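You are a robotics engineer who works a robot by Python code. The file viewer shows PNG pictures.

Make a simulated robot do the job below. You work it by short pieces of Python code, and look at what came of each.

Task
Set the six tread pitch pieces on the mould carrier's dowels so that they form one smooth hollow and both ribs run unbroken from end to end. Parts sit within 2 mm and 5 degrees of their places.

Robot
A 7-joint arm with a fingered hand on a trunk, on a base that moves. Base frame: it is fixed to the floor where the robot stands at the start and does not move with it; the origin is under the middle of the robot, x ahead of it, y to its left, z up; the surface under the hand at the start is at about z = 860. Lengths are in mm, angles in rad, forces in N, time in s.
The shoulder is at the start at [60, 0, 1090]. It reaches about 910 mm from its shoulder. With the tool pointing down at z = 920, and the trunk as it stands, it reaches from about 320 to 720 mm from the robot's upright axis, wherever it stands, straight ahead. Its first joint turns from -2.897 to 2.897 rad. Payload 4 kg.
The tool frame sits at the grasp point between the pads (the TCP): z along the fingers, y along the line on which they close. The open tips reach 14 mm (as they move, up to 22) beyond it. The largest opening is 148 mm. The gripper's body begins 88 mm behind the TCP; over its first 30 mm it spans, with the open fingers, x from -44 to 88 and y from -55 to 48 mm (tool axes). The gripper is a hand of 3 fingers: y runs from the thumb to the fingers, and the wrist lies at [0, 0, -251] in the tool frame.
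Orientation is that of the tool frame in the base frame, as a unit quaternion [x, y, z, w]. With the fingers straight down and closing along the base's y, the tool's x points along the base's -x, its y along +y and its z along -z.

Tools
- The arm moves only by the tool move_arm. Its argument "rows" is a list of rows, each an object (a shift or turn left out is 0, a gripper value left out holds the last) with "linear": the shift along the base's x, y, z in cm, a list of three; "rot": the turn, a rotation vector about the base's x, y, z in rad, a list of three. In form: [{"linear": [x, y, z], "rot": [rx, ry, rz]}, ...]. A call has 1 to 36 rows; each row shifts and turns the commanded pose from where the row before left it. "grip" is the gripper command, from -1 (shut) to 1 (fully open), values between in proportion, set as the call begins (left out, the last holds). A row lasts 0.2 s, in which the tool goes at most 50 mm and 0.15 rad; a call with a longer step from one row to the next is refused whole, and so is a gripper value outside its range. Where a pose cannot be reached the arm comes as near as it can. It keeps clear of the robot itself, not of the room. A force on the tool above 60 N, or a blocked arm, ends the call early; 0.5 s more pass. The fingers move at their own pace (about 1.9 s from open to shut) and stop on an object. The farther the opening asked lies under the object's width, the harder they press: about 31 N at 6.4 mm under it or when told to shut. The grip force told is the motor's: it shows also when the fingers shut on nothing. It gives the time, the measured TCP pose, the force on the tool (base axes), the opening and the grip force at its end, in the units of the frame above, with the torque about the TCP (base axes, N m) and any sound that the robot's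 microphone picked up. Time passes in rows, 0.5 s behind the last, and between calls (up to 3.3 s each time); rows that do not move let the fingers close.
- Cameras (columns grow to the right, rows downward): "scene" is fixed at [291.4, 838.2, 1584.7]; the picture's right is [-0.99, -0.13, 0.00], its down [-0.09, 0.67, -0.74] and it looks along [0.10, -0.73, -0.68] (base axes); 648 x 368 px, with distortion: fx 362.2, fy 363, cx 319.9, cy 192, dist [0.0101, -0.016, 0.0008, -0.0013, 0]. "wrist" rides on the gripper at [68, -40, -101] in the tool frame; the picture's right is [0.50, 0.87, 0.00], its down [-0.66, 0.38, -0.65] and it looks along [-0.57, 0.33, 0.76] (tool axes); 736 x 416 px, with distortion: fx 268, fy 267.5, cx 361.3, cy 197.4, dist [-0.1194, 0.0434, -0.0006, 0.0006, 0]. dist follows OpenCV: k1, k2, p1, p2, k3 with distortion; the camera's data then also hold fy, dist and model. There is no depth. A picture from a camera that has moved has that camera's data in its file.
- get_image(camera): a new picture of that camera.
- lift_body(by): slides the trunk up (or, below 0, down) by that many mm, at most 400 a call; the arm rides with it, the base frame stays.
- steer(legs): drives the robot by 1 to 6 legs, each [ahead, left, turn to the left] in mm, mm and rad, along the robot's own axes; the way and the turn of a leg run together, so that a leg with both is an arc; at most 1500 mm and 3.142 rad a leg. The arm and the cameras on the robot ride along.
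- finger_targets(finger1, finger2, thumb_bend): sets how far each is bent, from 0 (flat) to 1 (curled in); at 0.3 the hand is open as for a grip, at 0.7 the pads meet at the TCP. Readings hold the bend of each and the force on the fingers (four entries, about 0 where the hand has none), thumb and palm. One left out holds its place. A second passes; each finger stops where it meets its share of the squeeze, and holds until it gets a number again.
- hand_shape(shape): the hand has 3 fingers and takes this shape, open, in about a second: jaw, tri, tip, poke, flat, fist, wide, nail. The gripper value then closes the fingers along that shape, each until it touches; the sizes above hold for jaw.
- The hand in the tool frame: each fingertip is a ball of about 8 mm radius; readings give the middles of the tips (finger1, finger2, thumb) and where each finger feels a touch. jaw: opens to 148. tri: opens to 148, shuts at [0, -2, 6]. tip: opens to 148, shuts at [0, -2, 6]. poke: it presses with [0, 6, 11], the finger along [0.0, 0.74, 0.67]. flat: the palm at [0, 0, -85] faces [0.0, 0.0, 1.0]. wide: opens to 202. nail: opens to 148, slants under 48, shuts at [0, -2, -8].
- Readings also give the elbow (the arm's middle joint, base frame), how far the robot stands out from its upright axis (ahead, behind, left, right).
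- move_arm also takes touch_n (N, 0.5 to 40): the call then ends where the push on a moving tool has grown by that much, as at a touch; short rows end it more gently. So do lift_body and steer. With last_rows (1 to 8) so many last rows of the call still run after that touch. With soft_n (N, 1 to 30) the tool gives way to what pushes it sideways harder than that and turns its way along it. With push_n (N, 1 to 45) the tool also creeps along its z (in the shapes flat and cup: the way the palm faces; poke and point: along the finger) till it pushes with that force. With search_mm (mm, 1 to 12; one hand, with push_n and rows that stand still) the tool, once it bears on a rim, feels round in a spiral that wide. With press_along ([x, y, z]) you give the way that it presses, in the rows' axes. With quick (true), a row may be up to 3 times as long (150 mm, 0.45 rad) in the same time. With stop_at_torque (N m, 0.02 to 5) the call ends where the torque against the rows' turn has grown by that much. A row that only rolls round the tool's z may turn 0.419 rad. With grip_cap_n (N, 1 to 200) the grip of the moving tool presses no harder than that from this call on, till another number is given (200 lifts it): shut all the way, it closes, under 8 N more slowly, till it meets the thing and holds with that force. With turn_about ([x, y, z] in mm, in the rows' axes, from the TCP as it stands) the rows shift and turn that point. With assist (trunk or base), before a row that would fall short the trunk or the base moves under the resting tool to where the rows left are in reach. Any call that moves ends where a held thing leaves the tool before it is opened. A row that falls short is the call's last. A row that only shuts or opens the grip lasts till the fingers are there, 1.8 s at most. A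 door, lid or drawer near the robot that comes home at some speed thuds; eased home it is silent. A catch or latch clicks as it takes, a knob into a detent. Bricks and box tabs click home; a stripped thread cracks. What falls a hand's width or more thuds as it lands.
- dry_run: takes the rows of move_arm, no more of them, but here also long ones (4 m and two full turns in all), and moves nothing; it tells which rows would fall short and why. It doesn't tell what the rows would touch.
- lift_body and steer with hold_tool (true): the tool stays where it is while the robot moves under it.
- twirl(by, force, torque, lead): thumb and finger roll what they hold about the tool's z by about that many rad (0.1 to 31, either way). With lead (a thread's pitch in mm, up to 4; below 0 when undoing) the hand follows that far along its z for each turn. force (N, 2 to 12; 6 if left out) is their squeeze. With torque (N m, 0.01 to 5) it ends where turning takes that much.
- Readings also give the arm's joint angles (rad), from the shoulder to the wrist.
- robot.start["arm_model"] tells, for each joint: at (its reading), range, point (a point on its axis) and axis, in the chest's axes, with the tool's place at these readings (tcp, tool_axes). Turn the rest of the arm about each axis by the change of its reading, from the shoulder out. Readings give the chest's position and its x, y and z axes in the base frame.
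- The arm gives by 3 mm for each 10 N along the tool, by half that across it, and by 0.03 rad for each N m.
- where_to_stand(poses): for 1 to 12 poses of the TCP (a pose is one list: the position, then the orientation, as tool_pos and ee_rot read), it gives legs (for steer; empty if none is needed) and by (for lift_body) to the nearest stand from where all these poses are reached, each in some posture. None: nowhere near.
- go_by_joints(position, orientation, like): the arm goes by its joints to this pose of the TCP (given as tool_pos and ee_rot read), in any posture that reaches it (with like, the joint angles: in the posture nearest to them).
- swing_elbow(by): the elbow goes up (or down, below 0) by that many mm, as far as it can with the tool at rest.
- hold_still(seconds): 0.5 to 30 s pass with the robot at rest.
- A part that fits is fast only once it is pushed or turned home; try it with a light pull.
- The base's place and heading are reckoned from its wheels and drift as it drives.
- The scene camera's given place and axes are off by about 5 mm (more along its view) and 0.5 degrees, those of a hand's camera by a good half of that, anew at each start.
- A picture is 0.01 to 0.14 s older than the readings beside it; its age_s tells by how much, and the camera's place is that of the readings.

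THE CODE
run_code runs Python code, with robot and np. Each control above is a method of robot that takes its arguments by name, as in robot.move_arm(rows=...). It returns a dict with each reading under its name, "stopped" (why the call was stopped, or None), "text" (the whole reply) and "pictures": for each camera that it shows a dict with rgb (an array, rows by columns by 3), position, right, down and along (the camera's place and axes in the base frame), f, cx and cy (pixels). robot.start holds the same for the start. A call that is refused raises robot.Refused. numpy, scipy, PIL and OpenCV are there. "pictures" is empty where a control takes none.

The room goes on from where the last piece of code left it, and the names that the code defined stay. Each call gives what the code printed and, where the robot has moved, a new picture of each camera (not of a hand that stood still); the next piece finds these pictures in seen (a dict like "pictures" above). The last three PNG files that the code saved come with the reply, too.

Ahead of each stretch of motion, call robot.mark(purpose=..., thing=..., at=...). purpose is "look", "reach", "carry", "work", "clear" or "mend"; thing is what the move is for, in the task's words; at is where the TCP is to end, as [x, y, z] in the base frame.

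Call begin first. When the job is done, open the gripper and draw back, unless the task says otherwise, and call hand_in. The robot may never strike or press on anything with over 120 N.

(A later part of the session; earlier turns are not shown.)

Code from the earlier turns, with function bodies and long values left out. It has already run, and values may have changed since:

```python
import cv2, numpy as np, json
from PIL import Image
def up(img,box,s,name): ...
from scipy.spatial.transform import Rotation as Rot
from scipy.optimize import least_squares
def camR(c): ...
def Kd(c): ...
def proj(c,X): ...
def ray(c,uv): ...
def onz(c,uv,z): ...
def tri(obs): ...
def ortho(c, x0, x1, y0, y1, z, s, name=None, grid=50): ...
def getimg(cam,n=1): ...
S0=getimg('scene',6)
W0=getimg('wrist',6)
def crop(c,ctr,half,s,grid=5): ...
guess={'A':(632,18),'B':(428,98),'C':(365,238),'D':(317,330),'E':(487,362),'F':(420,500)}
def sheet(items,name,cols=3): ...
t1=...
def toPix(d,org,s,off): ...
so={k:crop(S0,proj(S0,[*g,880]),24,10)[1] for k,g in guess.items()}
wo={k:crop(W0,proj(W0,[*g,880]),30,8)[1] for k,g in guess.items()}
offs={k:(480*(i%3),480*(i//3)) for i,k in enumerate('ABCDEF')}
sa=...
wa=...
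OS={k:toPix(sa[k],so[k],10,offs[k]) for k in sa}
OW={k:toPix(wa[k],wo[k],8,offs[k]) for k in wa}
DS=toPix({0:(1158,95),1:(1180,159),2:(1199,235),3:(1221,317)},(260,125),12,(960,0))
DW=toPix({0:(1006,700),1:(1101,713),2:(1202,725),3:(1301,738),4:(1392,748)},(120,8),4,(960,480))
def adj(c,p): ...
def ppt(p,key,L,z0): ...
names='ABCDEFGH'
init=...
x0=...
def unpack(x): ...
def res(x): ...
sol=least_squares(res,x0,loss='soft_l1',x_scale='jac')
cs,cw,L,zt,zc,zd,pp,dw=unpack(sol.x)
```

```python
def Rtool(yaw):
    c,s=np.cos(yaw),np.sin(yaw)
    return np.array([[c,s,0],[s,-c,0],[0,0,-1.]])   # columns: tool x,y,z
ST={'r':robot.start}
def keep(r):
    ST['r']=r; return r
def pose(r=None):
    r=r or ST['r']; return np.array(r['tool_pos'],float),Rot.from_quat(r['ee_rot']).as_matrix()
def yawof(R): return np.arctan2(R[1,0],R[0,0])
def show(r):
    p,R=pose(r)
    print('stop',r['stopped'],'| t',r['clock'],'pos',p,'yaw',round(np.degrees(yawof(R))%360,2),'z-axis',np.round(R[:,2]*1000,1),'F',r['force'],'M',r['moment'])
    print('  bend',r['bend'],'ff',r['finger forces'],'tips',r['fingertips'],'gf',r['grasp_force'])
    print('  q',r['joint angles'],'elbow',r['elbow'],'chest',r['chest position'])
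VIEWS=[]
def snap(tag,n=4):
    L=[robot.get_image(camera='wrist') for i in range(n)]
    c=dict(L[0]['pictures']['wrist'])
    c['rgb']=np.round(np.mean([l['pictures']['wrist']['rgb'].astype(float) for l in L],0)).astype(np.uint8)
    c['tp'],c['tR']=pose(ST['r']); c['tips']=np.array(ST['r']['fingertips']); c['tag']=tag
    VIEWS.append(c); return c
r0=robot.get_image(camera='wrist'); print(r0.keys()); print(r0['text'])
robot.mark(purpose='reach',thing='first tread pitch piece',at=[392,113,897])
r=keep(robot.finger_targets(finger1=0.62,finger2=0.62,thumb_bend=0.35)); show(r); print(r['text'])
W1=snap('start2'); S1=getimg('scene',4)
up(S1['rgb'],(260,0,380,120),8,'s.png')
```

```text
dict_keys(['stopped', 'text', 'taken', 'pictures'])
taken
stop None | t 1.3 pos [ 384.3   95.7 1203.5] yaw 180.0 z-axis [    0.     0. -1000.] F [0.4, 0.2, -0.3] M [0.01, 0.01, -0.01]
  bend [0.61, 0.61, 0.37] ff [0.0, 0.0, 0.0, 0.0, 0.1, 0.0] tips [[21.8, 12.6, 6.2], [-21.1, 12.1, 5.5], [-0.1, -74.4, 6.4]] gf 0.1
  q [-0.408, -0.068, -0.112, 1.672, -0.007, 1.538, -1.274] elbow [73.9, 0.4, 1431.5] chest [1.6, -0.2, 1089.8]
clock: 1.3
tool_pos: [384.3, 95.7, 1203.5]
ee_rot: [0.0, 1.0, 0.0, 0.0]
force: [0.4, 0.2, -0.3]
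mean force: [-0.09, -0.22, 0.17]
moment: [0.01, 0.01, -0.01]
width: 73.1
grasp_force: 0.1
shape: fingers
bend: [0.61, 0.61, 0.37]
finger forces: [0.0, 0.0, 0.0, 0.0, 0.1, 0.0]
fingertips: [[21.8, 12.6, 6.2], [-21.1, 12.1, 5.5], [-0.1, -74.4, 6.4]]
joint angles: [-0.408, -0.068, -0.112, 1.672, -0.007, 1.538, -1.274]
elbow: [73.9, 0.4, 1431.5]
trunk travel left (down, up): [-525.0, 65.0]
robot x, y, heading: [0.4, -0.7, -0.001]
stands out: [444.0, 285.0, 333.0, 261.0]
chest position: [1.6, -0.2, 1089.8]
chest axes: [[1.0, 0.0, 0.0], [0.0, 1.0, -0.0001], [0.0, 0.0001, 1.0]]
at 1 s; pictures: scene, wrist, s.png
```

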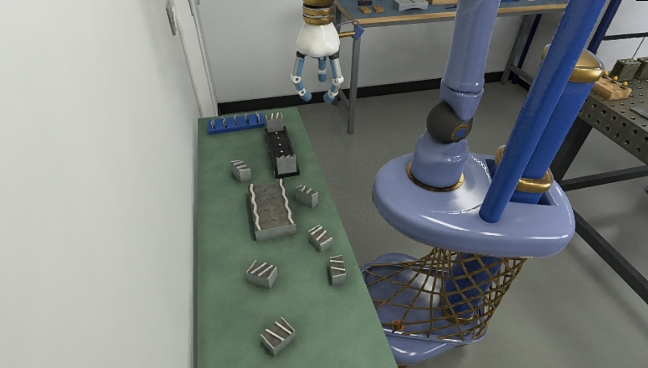

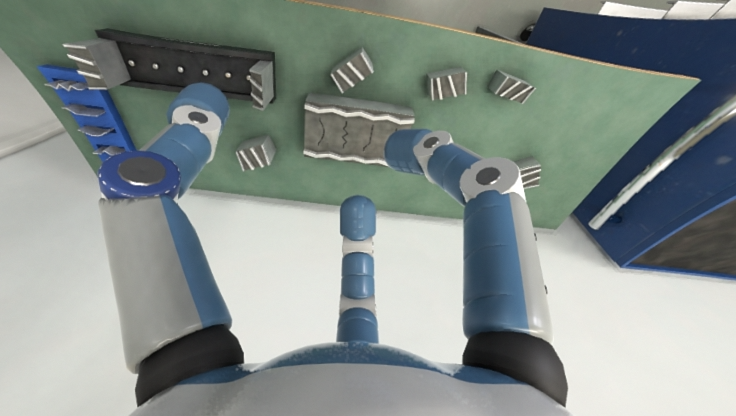

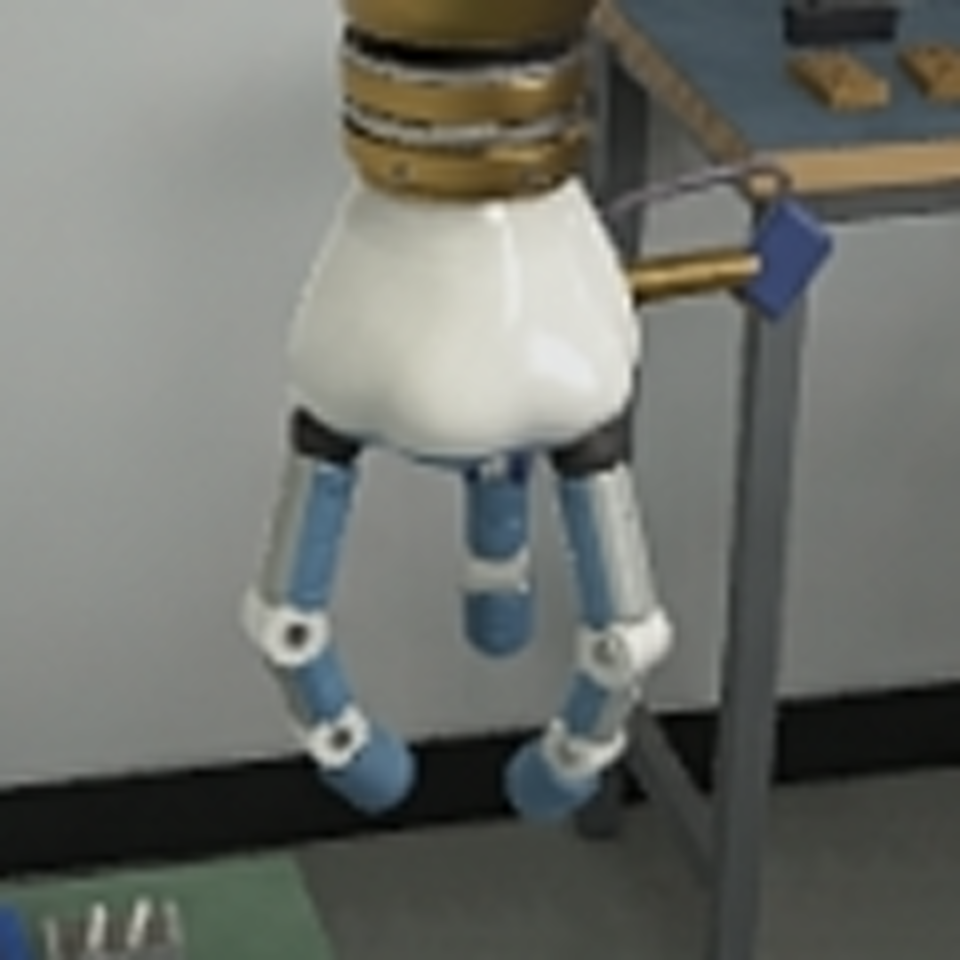

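```python
def path_rows(p0,R0,wps,yaw1,vmax=42,wmax=0.13,rnd=25,turn=(0.0,1.0),nmin=2,R1=None):
    """smooth rows through waypoints (rounded corners), turning to yaw1 (rad, unwrapped delta from the present yaw is used)"""
    pts=[np.array(p0,float)]+[np.array(w,float) for w in wps]
    dense=[pts[0]]
    for i in range(1,len(pts)-1):
        a,b,c=pts[i-1],pts[i],pts[i+1]
        d=min(rnd,0.5*np.linalg.norm(b-a),0.5*np.linalg.norm(c-b))
        s=b+(a-b)/np.linalg.norm(a-b)*d; e=b+(c-b)/np.linalg.norm(c-b)*d
        for t in np.linspace(0,1,12): dense.append((1-t)**2*s+2*t*(1-t)*b+t*t*e)
    dense.append(pts[-1]); dense=np.array(dense)
    cum=np.r_[0,np.cumsum(np.linalg.norm(np.diff(dense,axis=0),axis=1))]+np.arange(len(dense))*1e-9
    y0=yawof(R0); ref=np.radians(150)
    y0=(y0-ref+np.pi)%(2*np.pi)+ref-np.pi; y1=(yaw1-ref+np.pi)%(2*np.pi)+ref-np.pi
    tilt0=Rot.from_matrix(R0@Rtool(y0).T).as_rotvec()
    tilt1=np.zeros(3) if R1 is None else Rot.from_matrix(R1@Rtool(y1).T).as_rotvec()
    for n in range(nmin,37):
        t=np.linspace(0,1,n+1); v=np.minimum(1,np.minimum(np.arange(1,n+1),np.arange(n,0,-1))/3.0); s=np.r_[0,np.cumsum(v)]/v.sum()
        Pn=np.stack([np.interp(s*cum[-1],cum,dense[:,k]) for k in range(3)],1)
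        ss=np.clip((s-turn[0])/(turn[1]-turn[0]),0,1)
        Rn=[Rot.from_rotvec(tilt0+(tilt1-tilt0)*a).as_matrix()@Rtool(y0+(y1-y0)*a) for a in ss]
        rv=np.array([Rot.from_matrix(Rn[i+1]@Rn[i].T).as_rotvec() for i in range(n)])
        dp=np.diff(Pn,axis=0)
        if np.linalg.norm(dp,axis=1).max()<=vmax and np.linalg.norm(rv,axis=1).max()<=wmax: break
    return [{'linear':[float(a) for a in dp[i]/10],'rot':[float(a) for a in rv[i]]} for i in range(n)]
def go(wps,yaw,dry=False,mv={},**kw):
    p,R=pose(); rows=path_rows(p,R,wps,yaw,**kw)
    if dry:
        d=robot.dry_run(rows=rows); print(len(rows),d['text']); return
    r=keep(robot.move_arm(rows=rows,**mv)); show(r); return r
yawB=pp['B'][2]+np.pi
tB=np.r_[pp['B'][:2],0]+Rtool(yawB)[:,1]*29.5; tB[2]=960
print(tB)
go([tB],yawB,dry=True)
robot.mark(purpose='reach',thing='first tread pitch piece',at=[float(tB[0]),float(tB[1]),893])
r=go([tB],yawB)
W2=snap('hoverB'); up(W2['rgb'],(0,0,736,416),2,'w.png')
```

```text
[392.7 113.  960. ]
11 every row is in reach
fingertips at the last pose, as now bent (base frame): [[372.0, 100.0, 954.0], [391.0, 137.0, 954.0], [458.0, 80.0, 954.0]]
stop None | t 4.0 pos [391.2 112.6 959. ] yaw 243.5 z-axis [   -2.8     0.6 -1000. ] F [0.3, 0.3, 0.2] M [-0.01, 0.01, 0.0]
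  bend [0.62, 0.62, 0.37] ff [0.1, 0.0, 0.1, 0.1, 0.0, 0.1] tips [[20.3, 11.2, 5.4], [-20.5, 12.0, 5.9], [0.1, -75.4, 6.1]] gf 0.1
  q [-0.391, 0.185, -0.068, 2.18, 0.019, 0.778, -2.368] elbow [151.2, 36.1, 1416.0] chest [1.7, -0.2, 1089.8]
at 4 s; pictures: scene, wrist, w.png
```

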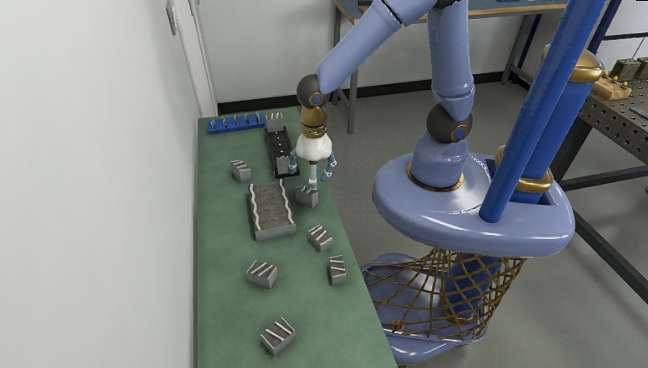

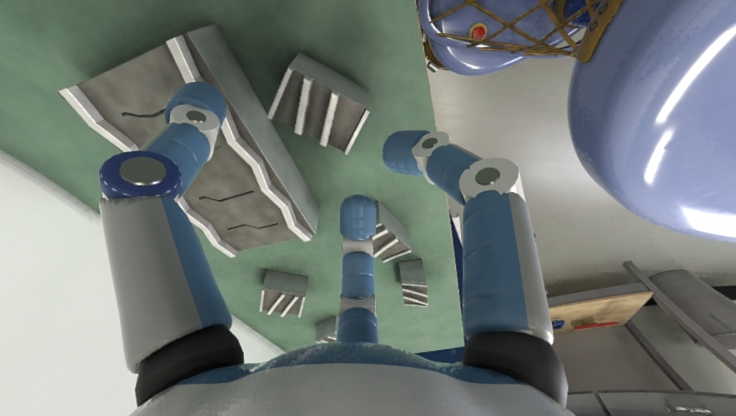

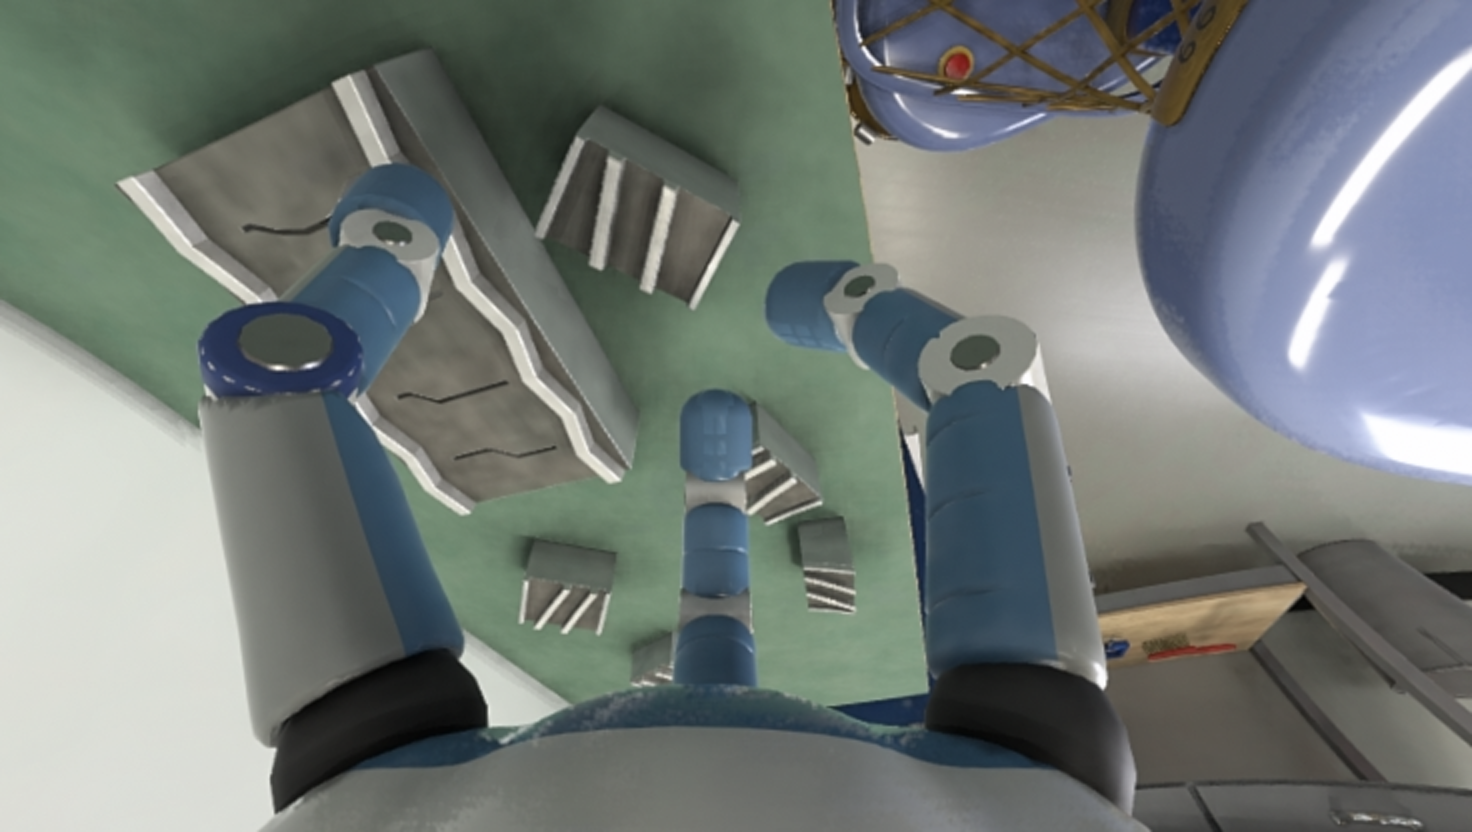

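```python
im,o=crop(W2,(320,102),60,10); print(o)
im2=im.copy()
keys=['r0a','r0b','r1a','r1b','r2a','r2b','r3a','r3b','b0a','b3a','b0b','b3b']
for k in keys:
    uv=proj(W2,ppt(pp['B'],k,L,zt)); q=((uv-o+0.5)*10).astype(int); cv2.circle(im2,tuple(int(a) for a in q),3,(255,0,0),-1); cv2.putText(im2,k,(int(q[0])+4,int(q[1])),0,0.5,(255,0,0),1)
Image.fromarray(im2).save('a.png')
for v in VIEWS: print(v['tR'].T@(v['position']-v['tp']),(camR(v)@v['tR']).round(4).tolist())
```

```text
(260, 42)
[  69.   -39.8 -100.6] [[0.4989, 0.8667, 0.0014], [-0.6549, 0.3781, -0.6543], [-0.5676, 0.3255, 0.7562]]
[  68.8   -39.13 -100.26] [[0.4985, 0.8669, 0.0016], [-0.6551, 0.3779, -0.6543], [-0.5678, 0.3251, 0.7563]]
at 4 s; pictures: a.png
```

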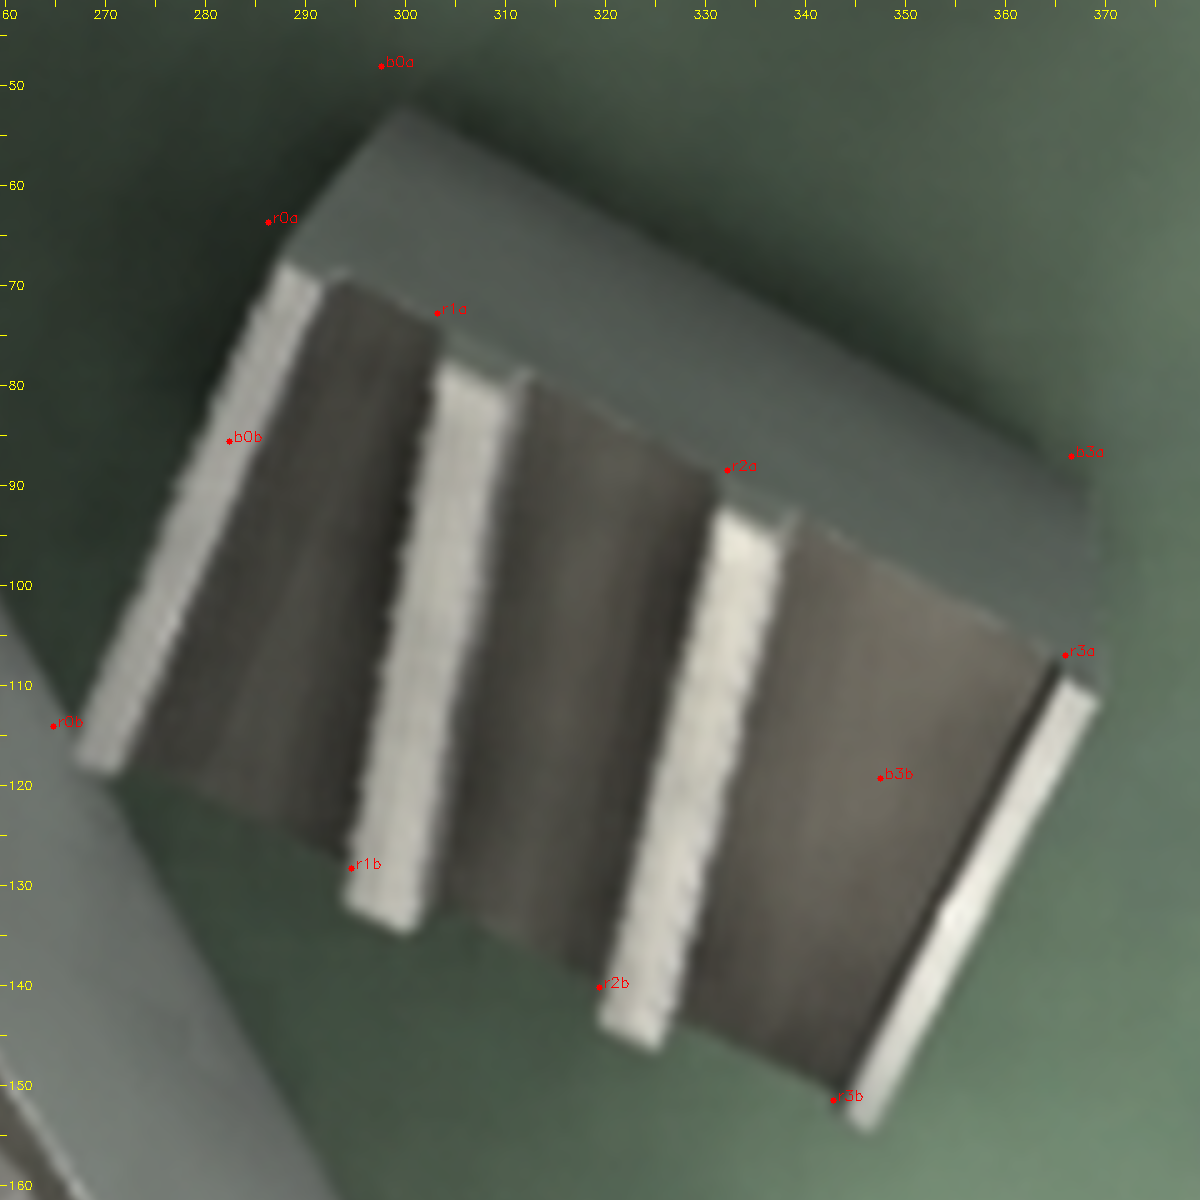

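```python
from scipy.ndimage import map_coordinates, gaussian_filter
CT_R=camR(W1)@W1['tR']; CT_p=W1['tR'].T@(W1['position']-W1['tp'])   # nominal camera in the tool frame
def tool_of(c):
    R=camR(c).T@CT_R; return c['position']-R@CT_p,R
def mk_mask(extra=[]):
    m=np.zeros((416,736),np.uint8)
    polys=[[(270,832),(275,745),(250,735),(200,400),(198,340),(215,310),(280,300),(330,245),(332,200),(360,168),(410,160),(445,185),(456,230),(440,275),(425,315),(365,395),(460,640),(490,700),(490,832)],
    [(672,700),(678,470),(680,410),(700,390),(735,390),(755,415),(757,700)],
    [(765,310),(775,270),(810,258),(890,262),(905,295),(960,315),(1020,315),(1045,350),(1055,400),(1108,670),(1135,760),(1135,832),(925,832),(925,410),(850,355),(800,350)],
    [(250,832),(330,735),(500,720),(620,685),(780,685),(930,725),(1135,780),(1135,832)]]
    for p in polys: cv2.fillPoly(m,[(np.array(p)/2).astype(np.int32)],1)
    return m
BASEMASK=mk_mask()
def prep(c):
    f=c['rgb'].astype(float)
    c['f3']=np.stack([gaussian_filter(f[...,k],0.5) for k in range(3)],-1)
    if c['rgb'].shape[1]==736:
        blue=((f[...,2]-f[...,0]>22)&(f[...,2]>f[...,1]+4)).astype(np.uint8)
        blue=cv2.morphologyEx(blue,cv2.MORPH_OPEN,np.ones((3,3),np.uint8))
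        c['mask']=cv2.dilate(np.maximum(BASEMASK,blue),np.ones((7,7),np.uint8)); c['kind']='w'
    else: c['mask']=np.zeros(f.shape[:2],np.uint8); c['kind']='s'
    return c
PR={'he':np.zeros(6),'sc':np.zeros(6),'g':np.array([55.5,2.6,4.2,0.0]),'zt':np.array([859.0])}  # g: L, rail width, rib width, rib over rail
PRI={'he':(np.zeros(6),np.array([2.5,2.5,2.5,.005,.005,.005])),'sc':(np.zeros(6),np.array([5,5,5,.008,.008,.008])),'zt':(np.array([860.]),np.array([3.]))}
for k in names:
    PR['s'+k]=pp[k][3:].copy()
    if k not in 'GH': PR['t'+k]=pp[k][:3].copy()
def camfit(c,Q):
    c2=dict(c)
    if c['kind']=='s':
        return adj(c,Q['sc'])
    if 'R0' not in c: c['R0']=camR(c); c['tl']=tool_of(c)
    tp,tR=c['tl']; h=Q['he']
    R=(CT_R@Rot.from_rotvec(h[3:]).as_matrix().T)@tR.T
    c2['position']=tp+tR@(CT_p+h[:3]); c2['right'],c2['down'],c2['along']=R
    key='v'+c.get('tag','')
    if key in Q: c2=adj(c2,Q[key])
    return c2
def Rz(a): return np.array([[np.cos(a),-np.sin(a),0],[np.sin(a),np.cos(a),0],[0,0,1.]])
def piece_edges(s,g):
    w,ha,hb,r1a,r1b,r2a,r2b=s; L,rw,bw,dh=g; E=[]
    for va,vb,hw,dz in((-L/2+rw/2,-L/2+rw/2,rw/2,0),(r1a,r1b,bw/2,dh),(r2a,r2b,bw/2,dh),(L/2-rw/2,L/2-rw/2,rw/2,0)):
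        q=[(-w/2,va-hw,ha+dz),(w/2,vb-hw,hb+dz),(w/2,vb+hw,hb+dz),(-w/2,va+hw,ha+dz)]
        for i in range(4): E.append((q[i],q[(i+1)%4]))
    b=[(-w/2,-L/2),(w/2,-L/2),(w/2,L/2),(-w/2,L/2)]; hh=[ha,hb,hb,ha]
    for i in range(4): E.append(((*b[i],0),(*b[(i+1)%4],0)))      # 16..19 bottom
    for i in range(4): E.append(((*b[i],0),(*b[i],hh[i])))        # 20..23 upright
    return np.array(E,float)
def inst_pose(I,Q,c=None):
    kind,key=I['pose']
    if kind=='table': t=Q[key]; return np.array([t[0],t[1],Q['zt'][0]]),Rz(t[2])
    if kind=='car':
        C=Q['car']; R=Rz(C[2]); t=Q[key]
        return np.array([C[0],C[1],C[3]])+R@np.array([t[0],t[1],0]),R@Rz(t[2])
    if kind=='hand':
        tp,tR=c['tl']; t=Q[key]
        return tp+tR@t[:3],tR@np.diag([1.,-1,-1])@Rot.from_rotvec(t[3:]).as_matrix()@Rz(I.get('flip',0))
def inst_edges(I,Q,c):
    p,R=inst_pose(I,Q,c)
    E=I['fn'](Q) if 'fn' in I else piece_edges(Q['s'+I['k']],Q['g'])
    return E@R.T+p
def blocked(I,Q,c,cp,X,shrink=0.3,topoff=0):
    p,R=inst_pose(I,Q,c); s=Q['s'+I['k']]; w,ha,hb=s[:3]; L=Q['g'][0]
    o=(cp-p)@R; D=(X-p)@R-o
    N=np.array([[1,0,0],[-1,0,0],[0,1,0],[0,-1,0],[0,0,-1],[-(hb-ha)/w,0,1]],float); d=np.array([w/2,w/2,L/2,L/2,0,(ha+hb)/2+topoff])-shrink
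    den=D@N.T; num=d-N@o
    with np.errstate(divide='ignore',invalid='ignore'): t=num/den
    tin=np.where(den<0,t,-np.inf).max(1); tout=np.where(den>0,t,np.inf).min(1)
    return (tin<tout)&(tin<0.999)&(tout>0)
def measure(c,I,Q,others,rng):
    cf=camfit(c,Q); E=inst_edges(I,Q,c); uv=proj(cf,E); ids=[];ts=[]
    for i in range(len(E)):
        ln=np.linalg.norm(uv[i,1]-uv[i,0])
        if not np.isfinite(ln) or ln>900: continue
        if 'fn' not in I and i<16 and i%2==1:
            if ln>2.2: ids.append(i);ts.append(0.5)
            continue
        n=int(min(ln/3,12 if 'fn' not in I else 40))
        if n<1: continue
        for t in (np.arange(n)+0.5)/n*0.8+0.1: ids.append(i);ts.append(t)
    ids=np.array(ids,int);ts=np.array(ts)
    if len(ids)==0: return None
    X=E[ids,0]+(E[ids,1]-E[ids,0])*ts[:,None]; X2=X+(E[ids,1]-E[ids,0])*0.01
    U=proj(cf,X); T=proj(cf,X2)-U; T/=np.linalg.norm(T,axis=1)[:,None]; Nn=np.c_[-T[:,1],T[:,0]]
    H,W=c['mask'].shape; Y=(X-cf['position'])@camR(cf).T
    ok=(U[:,0]>4)&(U[:,0]<W-5)&(U[:,1]>4)&(U[:,1]<H-5)&(Y[:,2]>10)
    ok&=c['mask'][np.clip(U[:,1].round().astype(int),0,H-1),np.clip(U[:,0].round().astype(int),0,W-1)]==0
    bright=(ids<16)&('fn' not in I)
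    if 'fn' not in I:
        ok&=~blocked(I,Q,c,cf['position'],X)
        if I['pose'][0]=='car': ok&=~((ids>=16)&(ids<20)&(ids%2==0))&~((ids>=20)&(ts*Q['s'+I['k']][1]<12))
    for J in others:
        if J is not I and 'fn' not in J: ok&=~blocked(J,Q,c,cf['position'],X,shrink=-1.0 if 'fn' in I else 0.0)
    if 'skip' in I: ok&=~np.isin(ids,I['skip'])
    if 'vis' in I: ok&=I['vis'](ids,X,cf,Q)
    ids,ts,U,Nn,T,bright=ids[ok],ts[ok],U[ok],Nn[ok],T[ok],bright[ok]
    if len(ids)==0: return None
    if 'fn' not in I:
        ctr=proj(cf,E[:16].reshape(4,8,3).mean(1))
        mid=uv.mean(1)
        for j in np.where(bright)[0]:
            nn=uv[ids[j],1]-uv[ids[j],0]; nn=np.array([-nn[1],nn[0]])
            if nn@(ctr[ids[j]//4]-mid[ids[j]])<0: Nn[j]*=-1
    ss=np.arange(-rng-0.5,rng+0.501,0.125); prof=0
    for a in(-0.7,0,0.7):
        Pn=U[:,None]+Nn[:,None]*ss[None,:,None]+T[:,None]*a*np.where(bright&(ids%2==1),0.5,1)[:,None,None]
        prof=prof+np.stack([map_coordinates(c['f3'][...,k],[Pn[...,1],Pn[...,0]],order=1) for k in range(3)],-1)/3
    G=prof[:,8:]-prof[:,:-8]; sm=ss[4:-4]
    gl=G.mean(-1); gm=np.sqrt(gl**2+6*((G-gl[...,None])**2).mean(-1))
    sc=np.where(bright[:,None],gl,gm); sc=gaussian_filter(sc,(0,2),mode='nearest')
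    j=sc.argmax(1); pk=sc[np.arange(len(j)),j]
    good=(j>0)&(j<len(sm)-1)&(pk>np.where(bright,12,I.get('thr',5)))
    jj=np.clip(j,1,len(sm)-2); ar=np.arange(len(j)); a,b,cc=sc[ar,jj-1],sc[ar,jj],sc[ar,jj+1]
    off=sm[jj]+0.125*0.5*(a-cc)/np.minimum(a-2*b+cc,-1e-9)
    M=U+Nn*off[:,None]; sig=np.where(bright,0.25,0.45)
    if good.sum()==0: return None
    return dict(c=c,I=I,ids=ids[good],ts=ts[good],M=M[good],N=Nn[good],sig=sig[good],br=bright[good])
PR['bias']=np.zeros(2); PRI['bias']=(np.zeros(2),np.array([0.3,0.3]))
def obs_res(o,Q,cf):
    E=inst_edges(o['I'],Q,o['c']); X=E[o['ids'],0]+(E[o['ids'],1]-E[o['ids'],0])*o['ts'][:,None]
    return (((proj(cf,X)-o['M'])*o['N']).sum(1)-o['br']*Q['bias'][0 if o['c']['kind']=='w' else 1])/o['sig']
def solve(scenes,free,rngs=(3,2,1.5),pts=[],verbose=True,extra=None):
    global PR
    for rng in rngs:
        O=[]
        for c,Is in scenes:
            for I in Is:
                if I.get('occl'): continue
                o=measure(c,I,PR,Is,rng if c['kind']=='w' else min(rng,1.2))
                if o: O.append(o)
        sz=[len(PR[k]) for k in free]; ix=np.r_[0,np.cumsum(sz)]
        def unp(x):
            Q=dict(PR); Q.update({k:x[ix[i]:ix[i+1]] for i,k in enumerate(free)}); return Q
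        def f(x):
            Q=unp(x); cfs={id(c):camfit(c,Q) for c,_ in scenes}
            r=np.concatenate([obs_res(o,Q,cfs[id(o['c'])]) for o in O]) if O else np.zeros(0)
            r=np.sign(r)*np.sqrt(2*np.log1p(r*r/2))*0.6
            rr=[r]+[(Q[k]-PRI[k][0])/PRI[k][1] for k in free if k in PRI]
            for c,fn,uv,sg in pts: rr.append(((proj(camfit(c,Q),fn(Q))-uv)/sg).ravel())
            if extra: rr.append(extra(Q))
            return np.concatenate(rr)
        s=least_squares(f,np.concatenate([PR[k] for k in free]),x_scale='jac',max_nfev=12)
        PR=unp(s.x)
    cov=np.linalg.pinv(s.jac.T@s.jac); sd=np.sqrt(np.diag(cov))
    if verbose:
        print('rms px',{(o['c'].get('tag','S'),o['I']['k']):(len(o['ids']),round(float(np.median(np.abs(obs_res(o,PR,camfit(o['c'],PR))*o['sig']))),2)) for o in O})
        for i,k in enumerate(free): print(k,np.array2string(PR[k],precision=4 if k[0] in 'htcpv' or k=='sc' else 2),'+-',np.array2string(sd[ix[i]:ix[i+1]],precision=3))
    return O
def overlay(c,Is,ctr,half,s,O=None):
    im,o=crop(c,ctr,half,s); cf=camfit(c,PR); o=np.array(o)
    for I in Is:
        E=inst_edges(I,PR,c)
        for e in E:
            X=e[0]+(e[1]-e[0])*np.linspace(0,1,25)[:,None]; q=(proj(cf,X)-o+0.5)*s
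            vis=np.ones(25,bool)
            for J in Is:
                if 'fn' not in J: vis&=~blocked(J,PR,c,cf['position'],X)
            for a in range(24):
                if vis[a] and vis[a+1] and np.abs(q[a:a+2]).max()<5000: cv2.line(im,tuple(int(v) for v in q[a]),tuple(int(v) for v in q[a+1]),(255,0,0),1)
    for ob in (O or []):
        if ob['c'] is c:
            for m in ob['M']: cv2.circle(im,tuple(int(v) for v in (m-o+0.5)*s),2,(0,255,255),-1)
    return im
for c in (S0,W1,W2): prep(c)
TI={k:dict(k=k,pose=('table','t'+k)) for k in 'ABCDEF'}
PR['car']=np.array([*dw.mean(0),np.radians(111),zc])
for k in 'GH':
    d=Rz(PR['car'][2]).T@np.r_[pp[k][:2]-PR['car'][:2],0]; PR['c'+k]=np.array([d[0],0,0]); PRI['c'+k]=(PR['c'+k].copy(),np.array([5,.01,.0002]))
CI={k:dict(k=k,pose=('car','c'+k)) for k in 'GH'}
# hand-picked corners of B in the close view, to pull the fit in
o2=np.array([260,42]); hb_={'r0a':(303,272),'r0b':(97,768),'r1a':(475,378),'r1b':(380,918),'r2a':(750,520),'r2b':(630,1037),'r3a':(1083,690),'r3b':(858,1122),'b0a':(402,105),'b3a':(1090,485)}
def manual(c,I,d):
    def fn(Q):
        p,R=inst_pose(I,Q,c); return np.array([ppt([0,0,0,*Q['s'+I['k']]],k,Q['g'][0],0) for k in d])@R.T+p
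    return (c,fn,np.array(list(d.values())),0.5)
pts=[manual(W2,TI['B'],{k:o2+(np.array(v)+0.5)/10-0.5 for k,v in hb_.items()})]
for k in OS: pts.append(manual(S0,{**TI,**CI}[k],OS[k]))
for k in OW: pts.append(manual(W1,{**TI,**CI}[k],OW[k]))
for c in (W1,W2): camfit(c,PR)
free=['he','sc','zt','car','cG','cH']+['s'+k for k in names]+['t'+k for k in 'ABCDEF']
import time; t0=time.time()
solve([],free,rngs=(1,),pts=pts); print(time.time()-t0)
```

```text
rms px {}
he [ 3.6919  0.9309 -2.1817 -0.0026  0.001   0.0003] +- [0.963 1.02  1.863 0.002 0.003 0.004]
sc [-3.926  -1.1051 -2.4056  0.0023  0.0047 -0.0043] +- [3.29  2.344 3.155 0.003 0.004 0.004]
zt [857.73] +- [1.934]
car [ 537.1939 -120.5687    1.9406  872.4578] +- [1.746 3.537 0.004 2.285]
cG [118.656   0.     -0.   ] +- [3.591 0.01  0.   ]
cH [-118.6638   -0.       -0.    ] +- [3.591 0.01  0.   ]
sA [ 34.52  37.19  50.84 -18.28  -7.12   4.21  12.88] +- [0.556 0.994 0.933 1.065 1.068 1.037 1.04 ]
sB [ 30.06  40.49  51.03 -15.19  -7.07   3.08  10.22] +- [0.349 0.705 0.794 0.298 0.312 0.306 0.326]
sC [ 35.76  30.08  28.59 -17.07 -13.57  -0.2    9.62] +- [0.482 0.858 0.842 0.745 0.773 0.736 0.775]
sD [ 29.88  37.43  31.67  -7.55 -17.86  15.35   0.81] +- [0.524 1.122 1.136 1.608 1.646 1.545 1.596]
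sE [ 41.53  30.36  39.93  -0.17 -15.75  16.97   3.04] +- [0.584 0.794 0.839 0.827 0.85  0.814 0.834]
sF [ 40.52  28.1   29.62 -18.21 -10.38   0.89  13.43] +- [1.061 1.901 2.056 1.125 1.161 1.087 1.11 ]
sG [ 17.82  53.22  59.64  -6.8  -17.54  12.94   2.23] +- [0.603 1.24  1.09  0.746 0.753 0.713 0.722]
sH [19.62 60.02 52.13 -3.32 -9.87 16.03  7.16] +- [1.086 1.257 0.703 0.608 0.634 0.55  0.591]
tA [631.6375  14.531    0.7774] +- [1.069 1.288 0.012]
tB [414.8943 100.5555   1.1106] +- [0.671 0.687 0.006]
tC [359.5264 242.4594   0.7358] +- [0.888 0.876 0.009]
tD [307.8457 335.4317   0.2385] +- [1.142 1.052 0.012]
tE [478.3598 367.5325   1.3342] +- [1.265 1.126 0.01 ]
tF [411.6155 506.464   -0.6631] +- [1.739 1.412 0.012]
1.8563590049743652
at 4 s; pictures: none, as the robot has not moved
```

```python
ALL=list(TI.values())+list(CI.values())
scenes=[(S0,ALL),(W1,[I for I in ALL if I['k'] not in 'EF']),(W2,[TI[k] for k in 'BCDE'])]
for k in 'GH': PRI['c'+k]=(np.array([118.7 if k=='G' else -118.7,0,0]),np.array([5,.01,.0002]))
for k in names: PRI['s'+k]=(PR['s'+k].copy(),np.ones(7)*3)
PRI['g']=(np.array([55.5,2.6,4.2,0]),np.array([2,1,1,1]))
pts2=[(a,b,c_,1.0) for a,b,c_,d in pts]
t0=time.time(); O=solve(scenes,free+['g','bias'],rngs=(2,1.5,1.5),pts=pts2); print(time.time()-t0)
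sheet([overlay(W2,ALL,(320,102),60,6,O),overlay(W1,ALL,(353,72),30,12,O),overlay(W2,ALL,(400,270),45,8,O),overlay(W1,ALL,(100,62),40,9,O)],'a.png',2)
print('fingertip check',proj(camfit(W2,PR),W2['tips']@W2['tl'][1].T+W2['tl'][0]))
```

```text
rms px {('S', 'A'): (36, 0.21), ('S', 'B'): (25, 0.17), ('S', 'C'): (40, 0.08), ('S', 'D'): (44, 0.14), ('S', 'E'): (55, 0.08), ('S', 'F'): (66, 0.16), ('S', 'G'): (19, 0.12), ('S', 'H'): (19, 0.12), ('start2', 'A'): (78, 0.13), ('start2', 'B'): (83, 0.08), ('start2', 'C'): (77, 0.15), ('start2', 'D'): (79, 0.07), ('start2', 'G'): (54, 0.12), ('start2', 'H'): (75, 0.15), ('hoverB', 'B'): (122, 0.15), ('hoverB', 'C'): (52, 0.15), ('hoverB', 'D'): (90, 0.15), ('hoverB', 'E'): (89, 0.16)}
he [ 1.8658  0.5727 -1.6729 -0.0048  0.0033 -0.0011] +- [0.596 0.699 1.838 0.002 0.001 0.004]
sc [-1.0563 -5.7216 -2.2532  0.0043  0.0076 -0.0046] +- [3.146 2.061 2.799 0.002 0.003 0.004]
zt [858.42] +- [1.891]
car [ 536.6157 -118.4651    1.9397  873.931 ] +- [1.629 3.433 0.004 2.239]
cG [117.5667  -0.       0.    ] +- [3.573 0.01  0.   ]
cH [-117.5652    0.       -0.    ] +- [3.573 0.01  0.   ]
sA [ 34.86  37.17  49.73 -17.06  -6.32   4.81  13.58] +- [0.605 0.895 0.904 0.722 0.757 0.64  0.65 ]
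sB [ 29.54  40.99  51.25 -14.82  -7.06   3.22  10.14] +- [0.342 0.553 0.667 0.16  0.159 0.146 0.162]
sC [ 34.87  31.48  29.   -16.56 -13.23   0.68   9.73] +- [0.464 0.439 0.45  0.38  0.451 0.361 0.428]
sD [ 29.41  39.15  32.62  -5.29 -16.83  16.4    2.24] +- [0.313 0.437 0.423 0.477 0.48  0.515 0.484]
sE [ 42.27  31.47  40.76  -0.16 -15.46  16.85   2.68] +- [0.775 0.45  0.507 0.415 0.459 0.437 0.445]
sF [ 40.55  29.    29.49 -17.52  -9.8    1.39  13.33] +- [1.146 1.676 1.865 0.766 0.772 0.775 0.779]
sG [ 17.75  52.37  59.24  -6.31 -16.99  13.69   3.07] +- [0.561 1.258 1.043 0.71  0.812 0.702 0.73 ]
sH [19.   59.65 51.69 -3.46 -9.89 15.39  7.12] +- [0.931 1.04  0.53  0.804 0.521 0.449 0.433]
tA [630.845   15.2045   0.7769] +- [0.679 1.072 0.013]
tB [415.2709 100.9836   1.1109] +- [0.471 0.429 0.005]
tC [360.3029 241.9695   0.7426] +- [0.716 0.549 0.009]
tD [308.5107 334.1      0.2325] +- [1.022 0.709 0.008]
tE [477.8779 366.7161   1.3433] +- [1.049 0.872 0.009]
tF [412.1109 504.1962  -0.671 ] +- [1.602 1.15  0.016]
g [54.98  2.71  4.04  1.64] +- [0.158 0.093 0.102 0.144]
bias [0.26 0.3 ] +- [0.038 0.037]
21.215845108032227
fingertip check [[399.08 159.  ]
 [358.14 212.53]
 [205.7  109.44]]
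at 4 s; pictures: a.png
```

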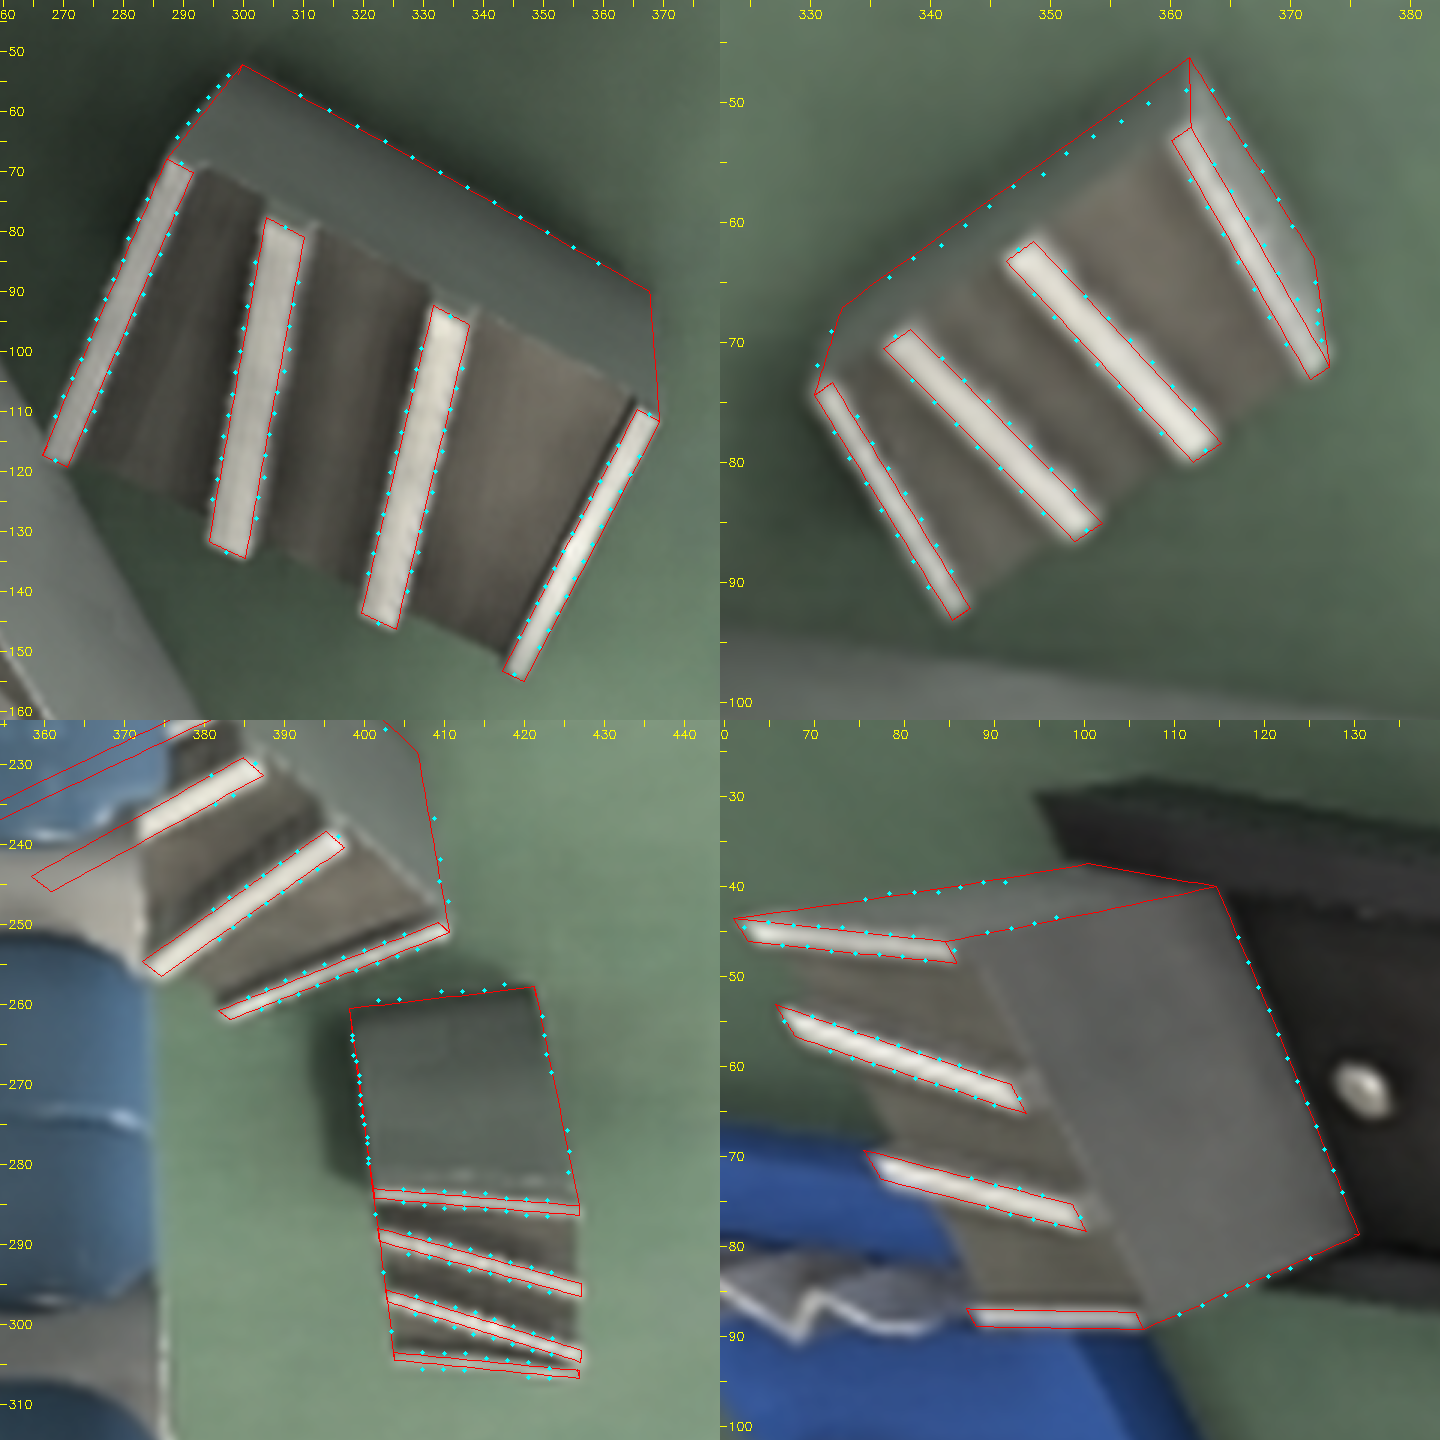

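```python
def snap(tag,n=4):
    Ls=[robot.get_image(camera='wrist') for i in range(n)]
    c=dict(Ls[-1]['pictures']['wrist'])
    c['rgb']=np.round(np.mean([l['pictures']['wrist']['rgb'].astype(float) for l in Ls],0)).astype(np.uint8)
    c['tips']=np.array(ST['r']['fingertips']); c['tag']=tag; prep(c); camfit(c,PR)
    c['tp'],c['tR']=c['tl']; ST['c']=(ST['r'],c['tl'])
    VIEWS.append(c); return c
def pose(r=None):
    if r is None and ST.get('c') and ST['c'][0] is ST['r']: return ST['c'][1]
    r=r or ST['r']; return np.array(r['tool_pos'],float),Rot.from_quat(r['ee_rot']).as_matrix()
ST['c']=(ST['r'],W2['tl'])
FLIP={'A':0,'B':np.pi,'C':0,'D':np.pi,'E':np.pi,'F':np.pi}
def grasp_pose(k,yoff,hc):
    t=PR['t'+k]; yaw=t[2]+FLIP[k]
    p=np.array([t[0],t[1],PR['zt'][0]+hc+6])+Rtool(yaw)[:,1]*yoff
    return p,yaw
p,yaw=grasp_pose('B',29.5,33); print(p,np.degrees(yaw),pose()[0])
robot.mark(purpose='reach',thing='first tread pitch piece',at=[float(a) for a in p])
r=go([p+[0,0,25],p],yaw,vmax=22,turn=(0,0.6))
W3=snap('atB')
im=overlay(W3,[TI['B']],(310,140),130,4); Image.fromarray(im).save('a.png')
tp,tR=W3['tl']; print(tp, tR.T@(np.r_[PR['tB'][:2],PR['zt'][0]]-tp))
```

```text
[388.84 114.08 897.42] 243.6490780316434 [390.75 113.07 958.66]
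stop None | t 5.3 pos [391.1 114.4 899.8] yaw 243.34 z-axis [   -1.1     1.7 -1000. ] F [0.1, 0.2, -0.2] M [0.01, 0.01, 0.01]
  bend [0.62, 0.62, 0.37] ff [0.0, 0.1, 0.1, 0.0, 0.0, 0.0] tips [[20.3, 11.2, 5.4], [-20.5, 12.0, 5.9], [0.1, -75.4, 6.1]] gf 0.0
  q [-0.379, 0.319, -0.051, 2.236, 0.031, 0.59, -2.372] elbow [188.4, 51.4, 1398.0] chest [1.6, -0.2, 1089.8]
[388.4  114.1  898.88] [ -0.29 -30.01  40.39]
at 5 s; pictures: scene, wrist, a.png
```

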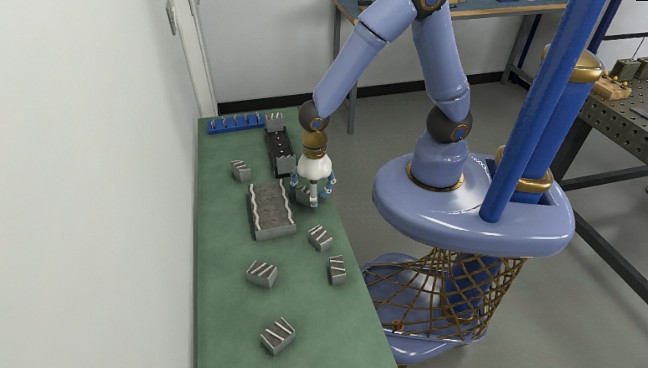

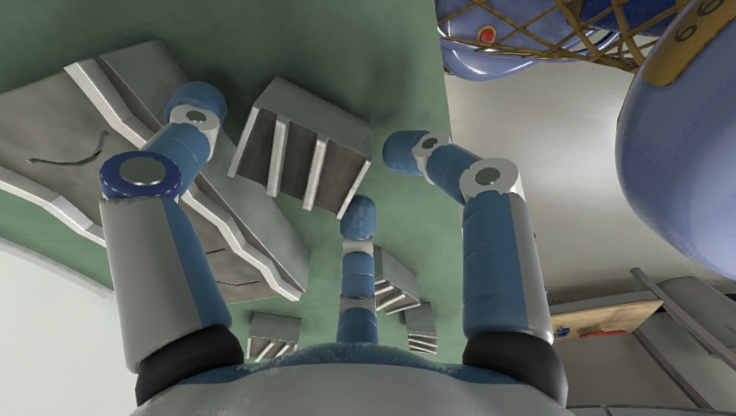

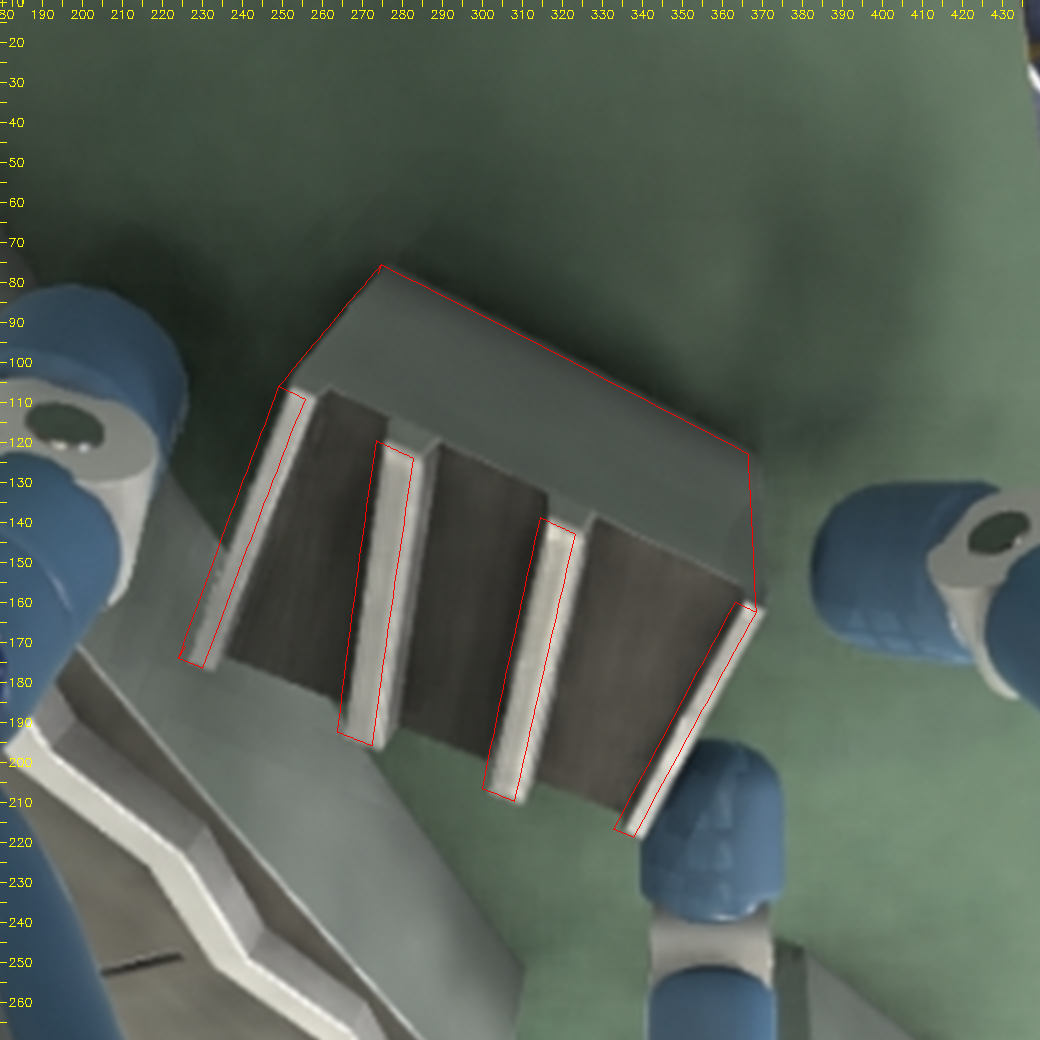

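```python
c=ST['r']['pictures']['wrist']; print('in move reply',tool_of(c)[0],ST['r']['tool_pos'],c['age_s'])
print('seen',tool_of(seen['wrist'])[0],seen['wrist']['age_s'])
for i in range(3):
    g=robot.get_image(camera='wrist'); c=g['pictures']['wrist']; t=tool_of(c); print(t[0],np.degrees(yawof(t[1]))%360,t[1][:,2]*1000,c['age_s'])
print(W3['tl'][1][:,2]*1000,np.degrees(yawof(W3['tl'][1]))%360)
print(ST['r']['text'])
```

```text
Traceback (most recent call last):
  File "code12", line 2, in <module>
    c=ST['r']['pictures']['wrist']; print('in move reply',tool_of(c)[0],ST['r']['tool_pos'],c['age_s'])
      ~~~~~~~~~~~~~~~~~~~^^^^^^^^^
KeyError: 'wrist'
at 5 s; pictures: none, as the robot has not moved
```

```python
print('seen',tool_of(seen['wrist'])[0],seen['wrist']['age_s'])
for i in range(3):
    g=robot.get_image(camera='wrist'); c=g['pictures']['wrist']; t=tool_of(c); print(t[0],np.degrees(yawof(t[1]))%360,t[1][:,2]*1000,c['age_s'])
print(W3['tl'][1][:,2]*1000,np.degrees(yawof(W3['tl'][1]))%360)
print(ST['r']['text'])
W3b=snap('atB2'); print(np.abs(W3b['rgb'].astype(float)-W3['rgb']).mean())
Image.fromarray(overlay(W3b,[TI['B']],(310,140),130,4)).save('a.png')
```

```text
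seen [388.4  114.1  898.88] 0.021
[388.4  114.1  898.88] 243.44193118287302 [   -2.49     0.89 -1000.  ] 0.021
[388.4  114.1  898.88] 243.44193118287302 [   -2.49     0.89 -1000.  ] 0.021
[388.4  114.1  898.88] 243.44193118287302 [   -2.49     0.89 -1000.  ] 0.021
[   -2.49     0.89 -1000.  ] 243.44193118287302
clock: 5.3
tool_pos: [391.1, 114.4, 899.8]
ee_rot: [-0.525, 0.851, 0.001, 0.0]
force: [0.1, 0.2, -0.2]
moment: [0.01, 0.01, 0.01]
width: 73.7
grasp_force: 0.0
shape: fingers
bend: [0.62, 0.62, 0.37]
finger forces: [0.0, 0.1, 0.1, 0.0, 0.0, 0.0]
fingertips: [[20.3, 11.2, 5.4], [-20.5, 12.0, 5.9], [0.1, -75.4, 6.1]]
joint angles: [-0.379, 0.319, -0.051, 2.236, 0.031, 0.59, -2.372]
elbow: [188.4, 51.4, 1398.0]
joints allow a turn about the tool's z of: [6.283, -1.745]
trunk travel left (down, up): [-525.0, 65.0]
robot x, y, heading: [0.4, -0.7, -0.001]
stands out: [469.0, 285.0, 333.0, 261.0]
chest position: [1.6, -0.2, 1089.8]
chest axes: [[1.0, 0.0, 0.0], [0.0, 1.0, -0.0001], [0.0, 0.0001, 1.0]]
0.773266574345039
at 5 s; pictures: a.png
```

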